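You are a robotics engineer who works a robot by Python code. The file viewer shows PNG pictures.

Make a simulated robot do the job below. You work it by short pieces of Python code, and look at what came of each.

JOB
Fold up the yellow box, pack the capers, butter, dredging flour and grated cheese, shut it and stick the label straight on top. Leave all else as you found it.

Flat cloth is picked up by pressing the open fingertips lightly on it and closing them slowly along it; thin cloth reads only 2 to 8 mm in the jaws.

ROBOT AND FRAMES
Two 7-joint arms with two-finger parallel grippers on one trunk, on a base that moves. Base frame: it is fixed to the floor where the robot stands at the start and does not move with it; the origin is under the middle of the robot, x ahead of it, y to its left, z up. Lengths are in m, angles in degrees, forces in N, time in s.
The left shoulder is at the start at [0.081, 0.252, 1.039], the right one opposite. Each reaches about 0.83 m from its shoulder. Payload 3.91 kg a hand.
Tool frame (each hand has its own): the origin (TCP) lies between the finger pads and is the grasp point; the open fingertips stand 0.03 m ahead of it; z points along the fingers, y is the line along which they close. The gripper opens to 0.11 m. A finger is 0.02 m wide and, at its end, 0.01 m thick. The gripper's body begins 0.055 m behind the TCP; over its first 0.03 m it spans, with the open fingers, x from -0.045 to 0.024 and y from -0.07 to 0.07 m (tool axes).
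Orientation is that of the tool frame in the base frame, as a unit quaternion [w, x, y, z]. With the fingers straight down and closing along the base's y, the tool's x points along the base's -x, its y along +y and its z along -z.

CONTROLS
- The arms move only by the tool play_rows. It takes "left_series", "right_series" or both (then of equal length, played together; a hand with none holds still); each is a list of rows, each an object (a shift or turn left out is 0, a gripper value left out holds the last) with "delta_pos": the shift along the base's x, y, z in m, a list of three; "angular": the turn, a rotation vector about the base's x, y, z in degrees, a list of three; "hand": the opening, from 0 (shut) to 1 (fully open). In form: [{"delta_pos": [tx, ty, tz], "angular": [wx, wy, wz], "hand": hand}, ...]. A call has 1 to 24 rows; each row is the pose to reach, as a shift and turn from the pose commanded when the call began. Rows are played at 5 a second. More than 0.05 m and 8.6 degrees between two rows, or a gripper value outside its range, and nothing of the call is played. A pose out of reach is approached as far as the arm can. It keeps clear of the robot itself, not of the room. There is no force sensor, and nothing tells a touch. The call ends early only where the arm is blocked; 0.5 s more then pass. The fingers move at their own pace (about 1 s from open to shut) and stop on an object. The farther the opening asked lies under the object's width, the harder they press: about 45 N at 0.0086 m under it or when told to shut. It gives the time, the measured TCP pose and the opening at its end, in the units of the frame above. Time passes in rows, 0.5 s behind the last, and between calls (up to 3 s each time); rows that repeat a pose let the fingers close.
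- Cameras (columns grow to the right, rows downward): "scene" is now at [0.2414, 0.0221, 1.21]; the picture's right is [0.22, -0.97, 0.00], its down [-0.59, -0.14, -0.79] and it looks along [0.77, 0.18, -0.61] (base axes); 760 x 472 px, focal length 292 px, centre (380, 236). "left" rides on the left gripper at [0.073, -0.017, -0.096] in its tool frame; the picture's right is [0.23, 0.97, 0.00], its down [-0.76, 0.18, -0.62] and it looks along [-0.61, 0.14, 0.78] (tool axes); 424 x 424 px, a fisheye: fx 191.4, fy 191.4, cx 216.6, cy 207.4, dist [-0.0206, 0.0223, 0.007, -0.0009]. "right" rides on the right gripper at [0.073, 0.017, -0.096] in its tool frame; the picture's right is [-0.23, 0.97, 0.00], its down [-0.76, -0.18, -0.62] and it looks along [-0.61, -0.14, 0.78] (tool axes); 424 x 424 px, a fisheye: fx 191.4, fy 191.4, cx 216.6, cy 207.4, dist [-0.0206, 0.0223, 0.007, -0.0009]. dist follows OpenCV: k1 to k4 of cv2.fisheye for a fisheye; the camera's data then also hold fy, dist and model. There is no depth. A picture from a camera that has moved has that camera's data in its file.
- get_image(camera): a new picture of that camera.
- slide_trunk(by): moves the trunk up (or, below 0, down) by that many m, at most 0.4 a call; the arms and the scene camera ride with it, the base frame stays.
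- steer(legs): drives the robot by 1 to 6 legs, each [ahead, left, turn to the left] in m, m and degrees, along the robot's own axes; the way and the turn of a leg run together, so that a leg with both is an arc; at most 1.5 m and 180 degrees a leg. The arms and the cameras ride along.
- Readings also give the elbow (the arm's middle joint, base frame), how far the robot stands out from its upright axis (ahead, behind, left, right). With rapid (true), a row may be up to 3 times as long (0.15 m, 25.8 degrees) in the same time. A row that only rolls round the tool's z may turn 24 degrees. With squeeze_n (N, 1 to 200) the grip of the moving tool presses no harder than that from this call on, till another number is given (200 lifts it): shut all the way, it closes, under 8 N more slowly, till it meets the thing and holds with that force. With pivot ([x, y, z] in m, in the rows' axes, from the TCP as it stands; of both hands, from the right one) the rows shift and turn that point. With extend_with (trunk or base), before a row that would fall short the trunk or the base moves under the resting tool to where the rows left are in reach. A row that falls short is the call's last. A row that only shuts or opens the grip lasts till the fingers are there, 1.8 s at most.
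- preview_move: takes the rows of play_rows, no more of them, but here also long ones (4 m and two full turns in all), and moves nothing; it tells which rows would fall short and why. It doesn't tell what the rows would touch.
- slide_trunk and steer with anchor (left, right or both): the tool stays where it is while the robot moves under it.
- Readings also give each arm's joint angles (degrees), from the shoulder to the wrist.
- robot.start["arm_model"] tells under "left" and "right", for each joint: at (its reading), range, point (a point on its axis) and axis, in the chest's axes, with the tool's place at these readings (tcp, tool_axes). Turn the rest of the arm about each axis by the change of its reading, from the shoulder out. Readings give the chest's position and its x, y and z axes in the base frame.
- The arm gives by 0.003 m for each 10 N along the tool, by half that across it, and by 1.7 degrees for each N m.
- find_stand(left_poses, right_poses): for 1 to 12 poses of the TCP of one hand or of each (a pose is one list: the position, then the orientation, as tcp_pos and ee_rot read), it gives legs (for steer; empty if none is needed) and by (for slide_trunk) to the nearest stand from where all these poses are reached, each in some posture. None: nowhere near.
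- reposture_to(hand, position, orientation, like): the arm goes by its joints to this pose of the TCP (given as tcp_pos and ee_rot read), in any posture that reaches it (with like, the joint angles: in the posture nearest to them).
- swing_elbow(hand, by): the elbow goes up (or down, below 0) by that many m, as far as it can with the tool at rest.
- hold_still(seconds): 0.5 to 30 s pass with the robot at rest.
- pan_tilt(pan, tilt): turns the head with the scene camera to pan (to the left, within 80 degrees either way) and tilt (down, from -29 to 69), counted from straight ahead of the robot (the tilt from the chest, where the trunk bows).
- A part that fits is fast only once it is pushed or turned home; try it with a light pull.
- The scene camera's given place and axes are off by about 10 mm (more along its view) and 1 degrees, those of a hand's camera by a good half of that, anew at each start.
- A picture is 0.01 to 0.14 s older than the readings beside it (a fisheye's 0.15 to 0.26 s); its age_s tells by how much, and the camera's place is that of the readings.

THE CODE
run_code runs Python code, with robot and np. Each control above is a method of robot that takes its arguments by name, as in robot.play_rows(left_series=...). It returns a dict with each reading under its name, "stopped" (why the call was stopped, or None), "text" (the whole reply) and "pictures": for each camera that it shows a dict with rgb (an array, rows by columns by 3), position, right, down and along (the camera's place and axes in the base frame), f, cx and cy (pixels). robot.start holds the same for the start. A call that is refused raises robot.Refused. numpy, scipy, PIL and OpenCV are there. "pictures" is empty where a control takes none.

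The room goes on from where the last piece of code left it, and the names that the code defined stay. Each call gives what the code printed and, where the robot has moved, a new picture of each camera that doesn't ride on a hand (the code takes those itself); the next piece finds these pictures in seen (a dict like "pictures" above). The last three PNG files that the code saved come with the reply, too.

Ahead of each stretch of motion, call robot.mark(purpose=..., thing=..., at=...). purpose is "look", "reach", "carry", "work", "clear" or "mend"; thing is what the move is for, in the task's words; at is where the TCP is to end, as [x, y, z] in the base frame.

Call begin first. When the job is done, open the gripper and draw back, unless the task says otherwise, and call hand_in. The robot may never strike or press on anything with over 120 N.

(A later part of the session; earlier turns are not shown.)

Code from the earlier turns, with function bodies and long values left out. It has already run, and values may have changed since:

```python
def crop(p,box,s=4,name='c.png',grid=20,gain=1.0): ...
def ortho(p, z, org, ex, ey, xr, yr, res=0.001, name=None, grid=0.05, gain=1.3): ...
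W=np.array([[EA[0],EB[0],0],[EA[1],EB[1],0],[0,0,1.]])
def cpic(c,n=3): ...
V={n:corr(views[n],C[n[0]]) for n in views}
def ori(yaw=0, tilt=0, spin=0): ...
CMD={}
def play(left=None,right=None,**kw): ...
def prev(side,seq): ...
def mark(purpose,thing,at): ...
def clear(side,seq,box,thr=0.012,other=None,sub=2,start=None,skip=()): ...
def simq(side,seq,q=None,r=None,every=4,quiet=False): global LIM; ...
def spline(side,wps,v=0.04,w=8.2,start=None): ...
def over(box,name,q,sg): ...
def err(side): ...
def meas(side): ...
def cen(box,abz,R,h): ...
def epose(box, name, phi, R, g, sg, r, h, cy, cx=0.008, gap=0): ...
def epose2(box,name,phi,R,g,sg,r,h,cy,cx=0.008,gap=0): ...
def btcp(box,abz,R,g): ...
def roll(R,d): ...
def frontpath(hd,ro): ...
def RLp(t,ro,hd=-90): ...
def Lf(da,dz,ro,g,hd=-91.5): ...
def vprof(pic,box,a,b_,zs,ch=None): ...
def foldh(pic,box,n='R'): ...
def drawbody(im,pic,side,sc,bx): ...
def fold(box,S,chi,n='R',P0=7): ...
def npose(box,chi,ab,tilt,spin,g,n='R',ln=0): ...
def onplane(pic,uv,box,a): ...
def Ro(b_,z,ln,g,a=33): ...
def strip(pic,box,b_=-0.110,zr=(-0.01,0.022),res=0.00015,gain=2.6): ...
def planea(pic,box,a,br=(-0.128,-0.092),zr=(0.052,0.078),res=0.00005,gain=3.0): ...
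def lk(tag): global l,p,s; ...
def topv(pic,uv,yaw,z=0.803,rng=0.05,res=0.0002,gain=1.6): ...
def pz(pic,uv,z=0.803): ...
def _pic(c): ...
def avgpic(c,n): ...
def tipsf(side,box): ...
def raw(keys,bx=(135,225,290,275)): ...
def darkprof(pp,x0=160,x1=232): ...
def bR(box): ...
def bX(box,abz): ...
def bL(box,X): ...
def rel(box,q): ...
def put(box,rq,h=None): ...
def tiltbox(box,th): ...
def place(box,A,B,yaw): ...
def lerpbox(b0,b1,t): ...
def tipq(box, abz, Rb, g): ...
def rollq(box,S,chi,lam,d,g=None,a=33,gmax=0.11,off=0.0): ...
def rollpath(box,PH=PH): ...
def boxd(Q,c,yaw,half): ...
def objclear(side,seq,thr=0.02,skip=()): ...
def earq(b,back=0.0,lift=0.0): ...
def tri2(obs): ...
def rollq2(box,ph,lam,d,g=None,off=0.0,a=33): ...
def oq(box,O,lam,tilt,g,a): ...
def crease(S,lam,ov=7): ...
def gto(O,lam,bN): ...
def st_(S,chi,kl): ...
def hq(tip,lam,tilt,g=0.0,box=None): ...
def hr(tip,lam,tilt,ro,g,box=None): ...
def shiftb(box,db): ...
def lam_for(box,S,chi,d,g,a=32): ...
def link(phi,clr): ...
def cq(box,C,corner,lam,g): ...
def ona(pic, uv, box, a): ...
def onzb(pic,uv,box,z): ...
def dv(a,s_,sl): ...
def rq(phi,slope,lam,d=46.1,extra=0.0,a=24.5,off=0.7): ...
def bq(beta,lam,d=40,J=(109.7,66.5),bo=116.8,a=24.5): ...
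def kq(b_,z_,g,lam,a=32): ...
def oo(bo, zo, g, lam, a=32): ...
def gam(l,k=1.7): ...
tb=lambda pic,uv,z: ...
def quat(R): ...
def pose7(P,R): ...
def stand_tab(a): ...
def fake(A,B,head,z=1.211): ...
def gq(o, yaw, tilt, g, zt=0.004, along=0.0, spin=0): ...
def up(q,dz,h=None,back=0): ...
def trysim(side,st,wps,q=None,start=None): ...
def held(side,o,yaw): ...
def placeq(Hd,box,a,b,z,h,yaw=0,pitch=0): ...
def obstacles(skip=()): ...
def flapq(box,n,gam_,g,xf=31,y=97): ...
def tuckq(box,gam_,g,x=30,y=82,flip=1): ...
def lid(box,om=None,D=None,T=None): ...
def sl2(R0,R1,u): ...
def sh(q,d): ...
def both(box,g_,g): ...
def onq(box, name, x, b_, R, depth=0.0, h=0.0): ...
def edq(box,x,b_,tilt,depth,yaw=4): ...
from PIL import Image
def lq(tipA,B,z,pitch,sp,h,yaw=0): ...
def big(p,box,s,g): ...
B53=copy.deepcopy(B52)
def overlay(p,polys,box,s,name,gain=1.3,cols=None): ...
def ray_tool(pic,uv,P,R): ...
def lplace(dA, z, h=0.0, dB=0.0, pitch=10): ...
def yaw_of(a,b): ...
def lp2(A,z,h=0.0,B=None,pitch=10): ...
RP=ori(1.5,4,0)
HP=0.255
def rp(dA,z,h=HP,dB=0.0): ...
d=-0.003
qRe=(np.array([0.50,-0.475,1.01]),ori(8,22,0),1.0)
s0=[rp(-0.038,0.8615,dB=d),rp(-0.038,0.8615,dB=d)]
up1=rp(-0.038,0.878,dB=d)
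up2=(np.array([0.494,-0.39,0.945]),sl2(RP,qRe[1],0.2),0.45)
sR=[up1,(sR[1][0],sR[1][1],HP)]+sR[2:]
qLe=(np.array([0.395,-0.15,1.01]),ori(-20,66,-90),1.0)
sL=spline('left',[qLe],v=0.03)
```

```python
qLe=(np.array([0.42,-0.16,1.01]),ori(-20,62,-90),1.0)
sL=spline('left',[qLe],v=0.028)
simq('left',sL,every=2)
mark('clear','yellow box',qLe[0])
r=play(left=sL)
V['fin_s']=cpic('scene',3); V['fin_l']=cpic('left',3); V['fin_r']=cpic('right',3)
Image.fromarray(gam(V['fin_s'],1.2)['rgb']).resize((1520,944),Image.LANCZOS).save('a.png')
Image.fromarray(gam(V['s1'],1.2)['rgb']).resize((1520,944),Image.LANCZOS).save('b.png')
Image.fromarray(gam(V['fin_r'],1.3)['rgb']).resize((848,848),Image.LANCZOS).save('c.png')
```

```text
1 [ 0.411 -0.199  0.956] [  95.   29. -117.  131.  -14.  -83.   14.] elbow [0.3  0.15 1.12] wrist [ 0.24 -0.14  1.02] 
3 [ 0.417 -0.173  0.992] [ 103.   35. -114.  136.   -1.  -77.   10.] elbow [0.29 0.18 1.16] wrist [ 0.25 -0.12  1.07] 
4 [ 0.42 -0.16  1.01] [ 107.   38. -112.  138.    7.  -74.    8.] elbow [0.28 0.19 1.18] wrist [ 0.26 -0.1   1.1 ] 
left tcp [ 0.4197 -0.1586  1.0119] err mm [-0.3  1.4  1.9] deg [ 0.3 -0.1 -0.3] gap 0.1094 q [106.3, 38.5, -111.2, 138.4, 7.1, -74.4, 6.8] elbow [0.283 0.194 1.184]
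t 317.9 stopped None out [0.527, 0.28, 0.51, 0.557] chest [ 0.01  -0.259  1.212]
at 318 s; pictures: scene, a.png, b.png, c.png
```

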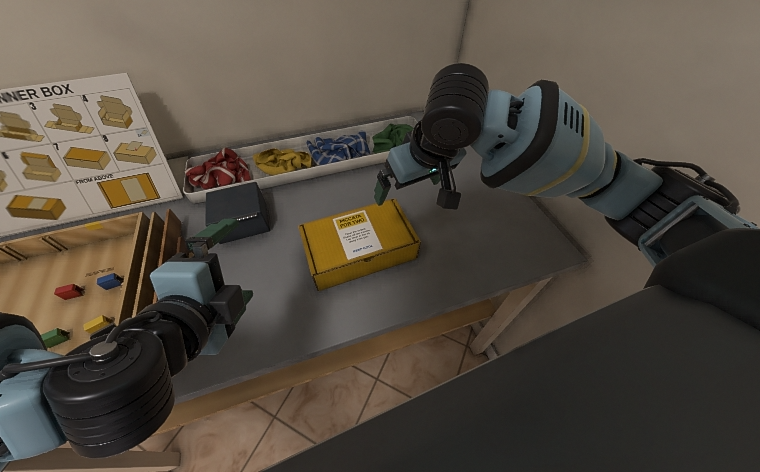

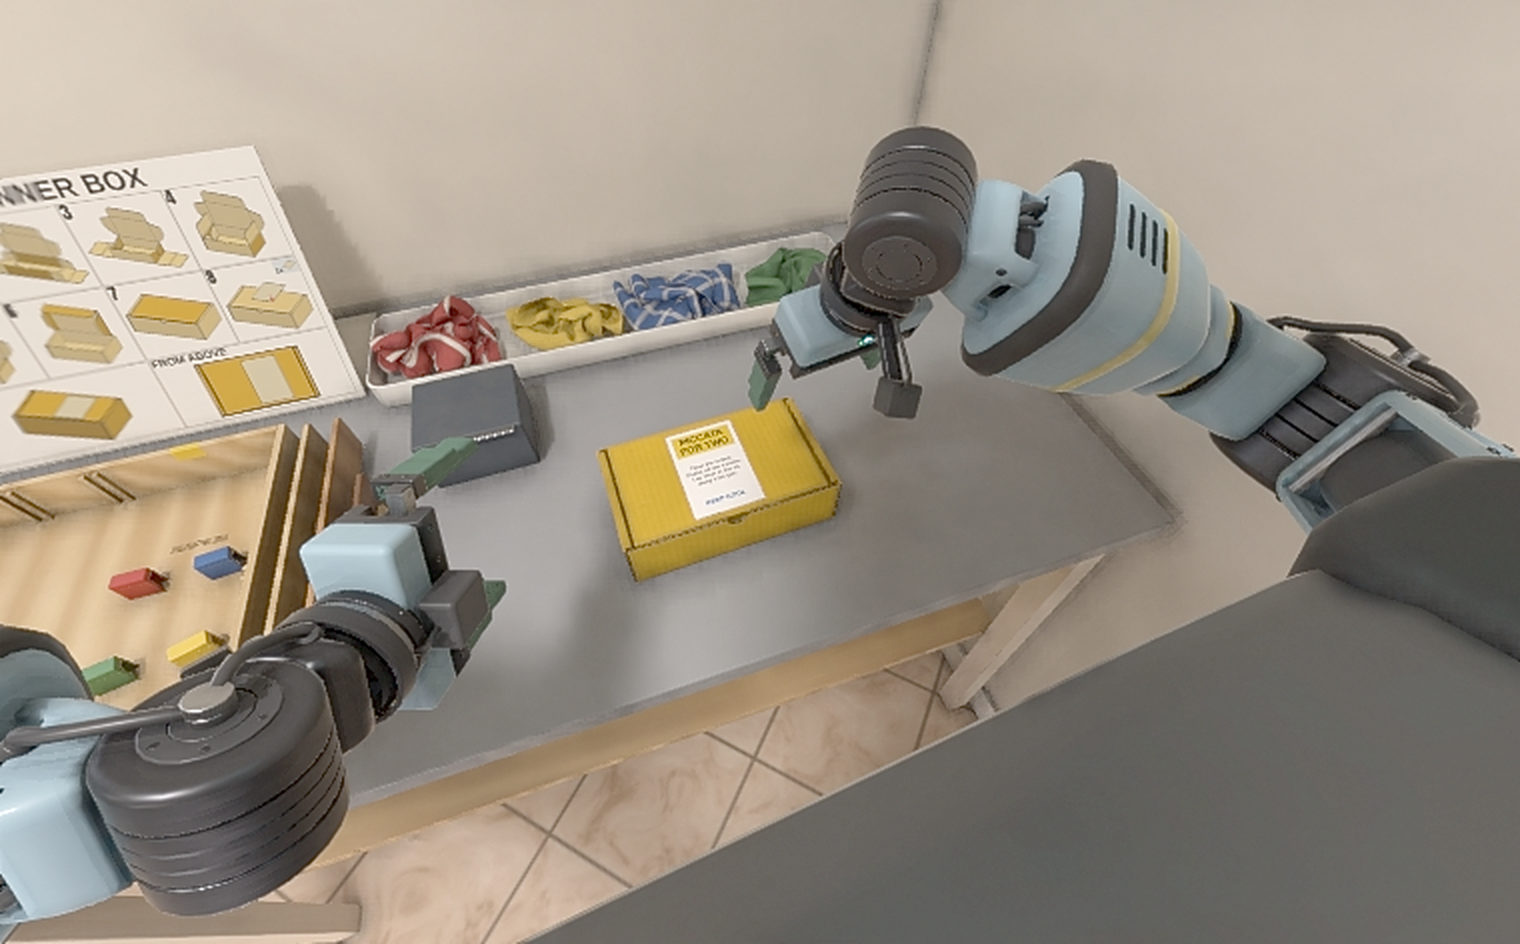

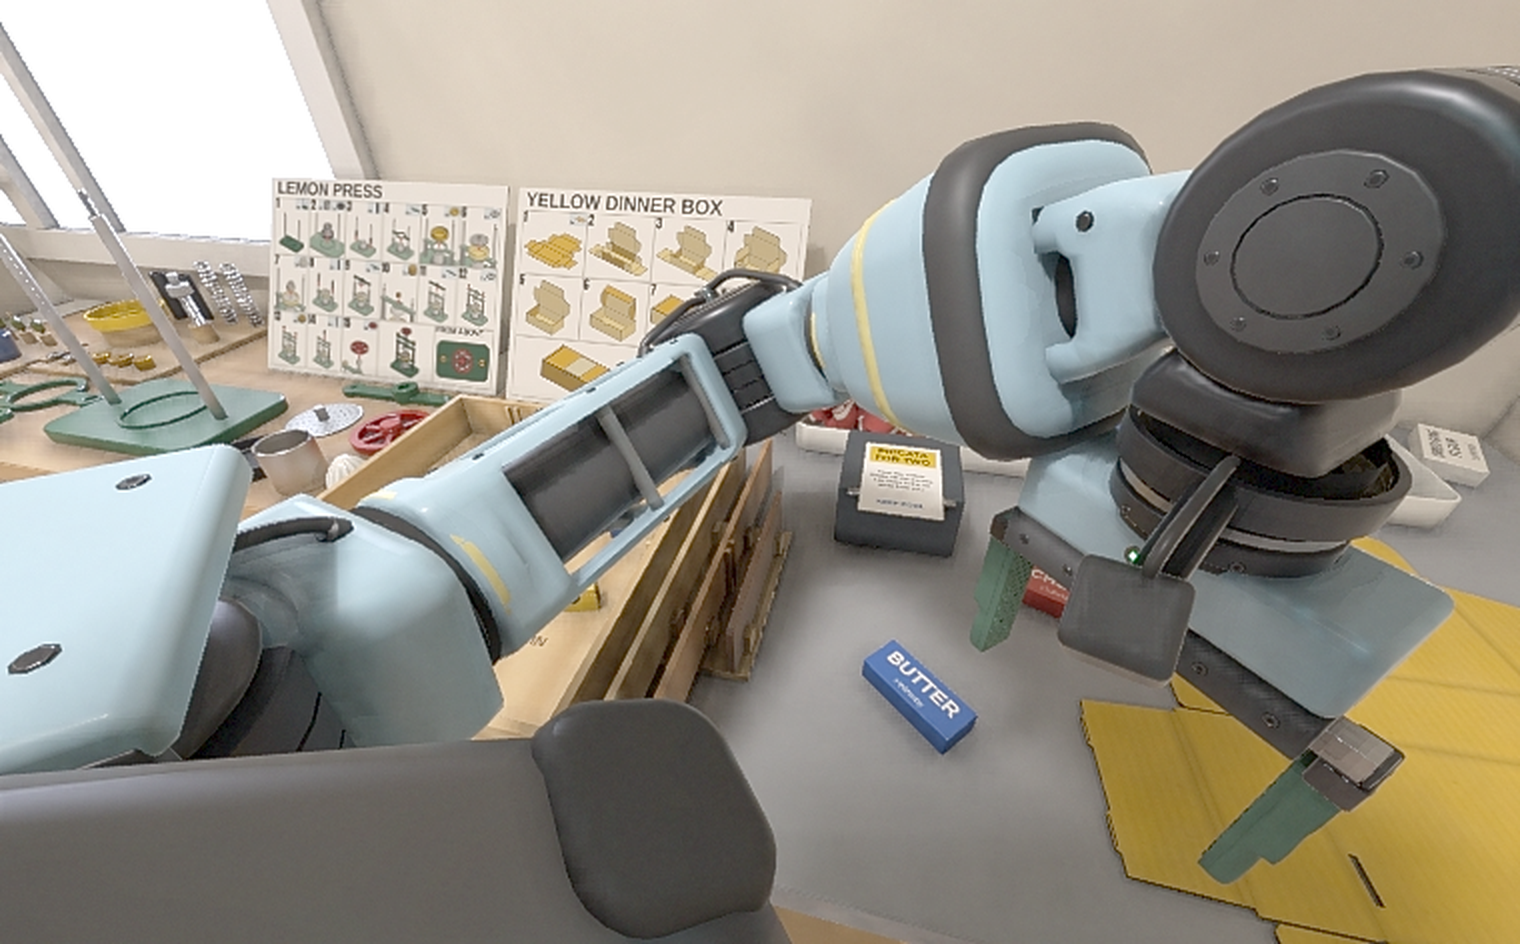

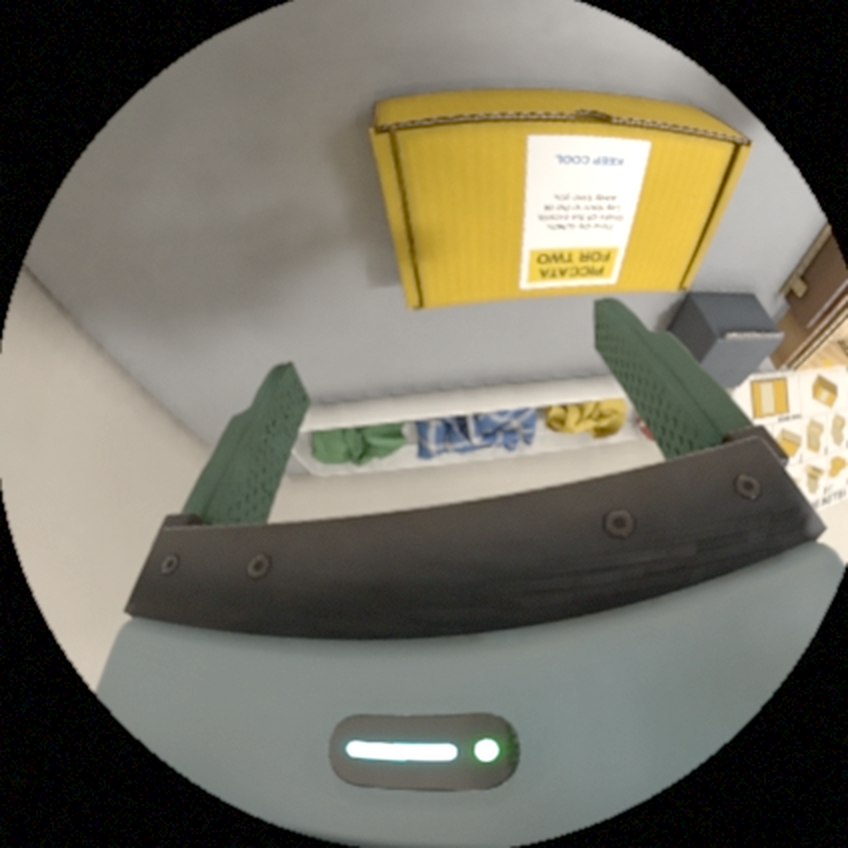

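Request:
hand_in()

```text
Handed in.
```

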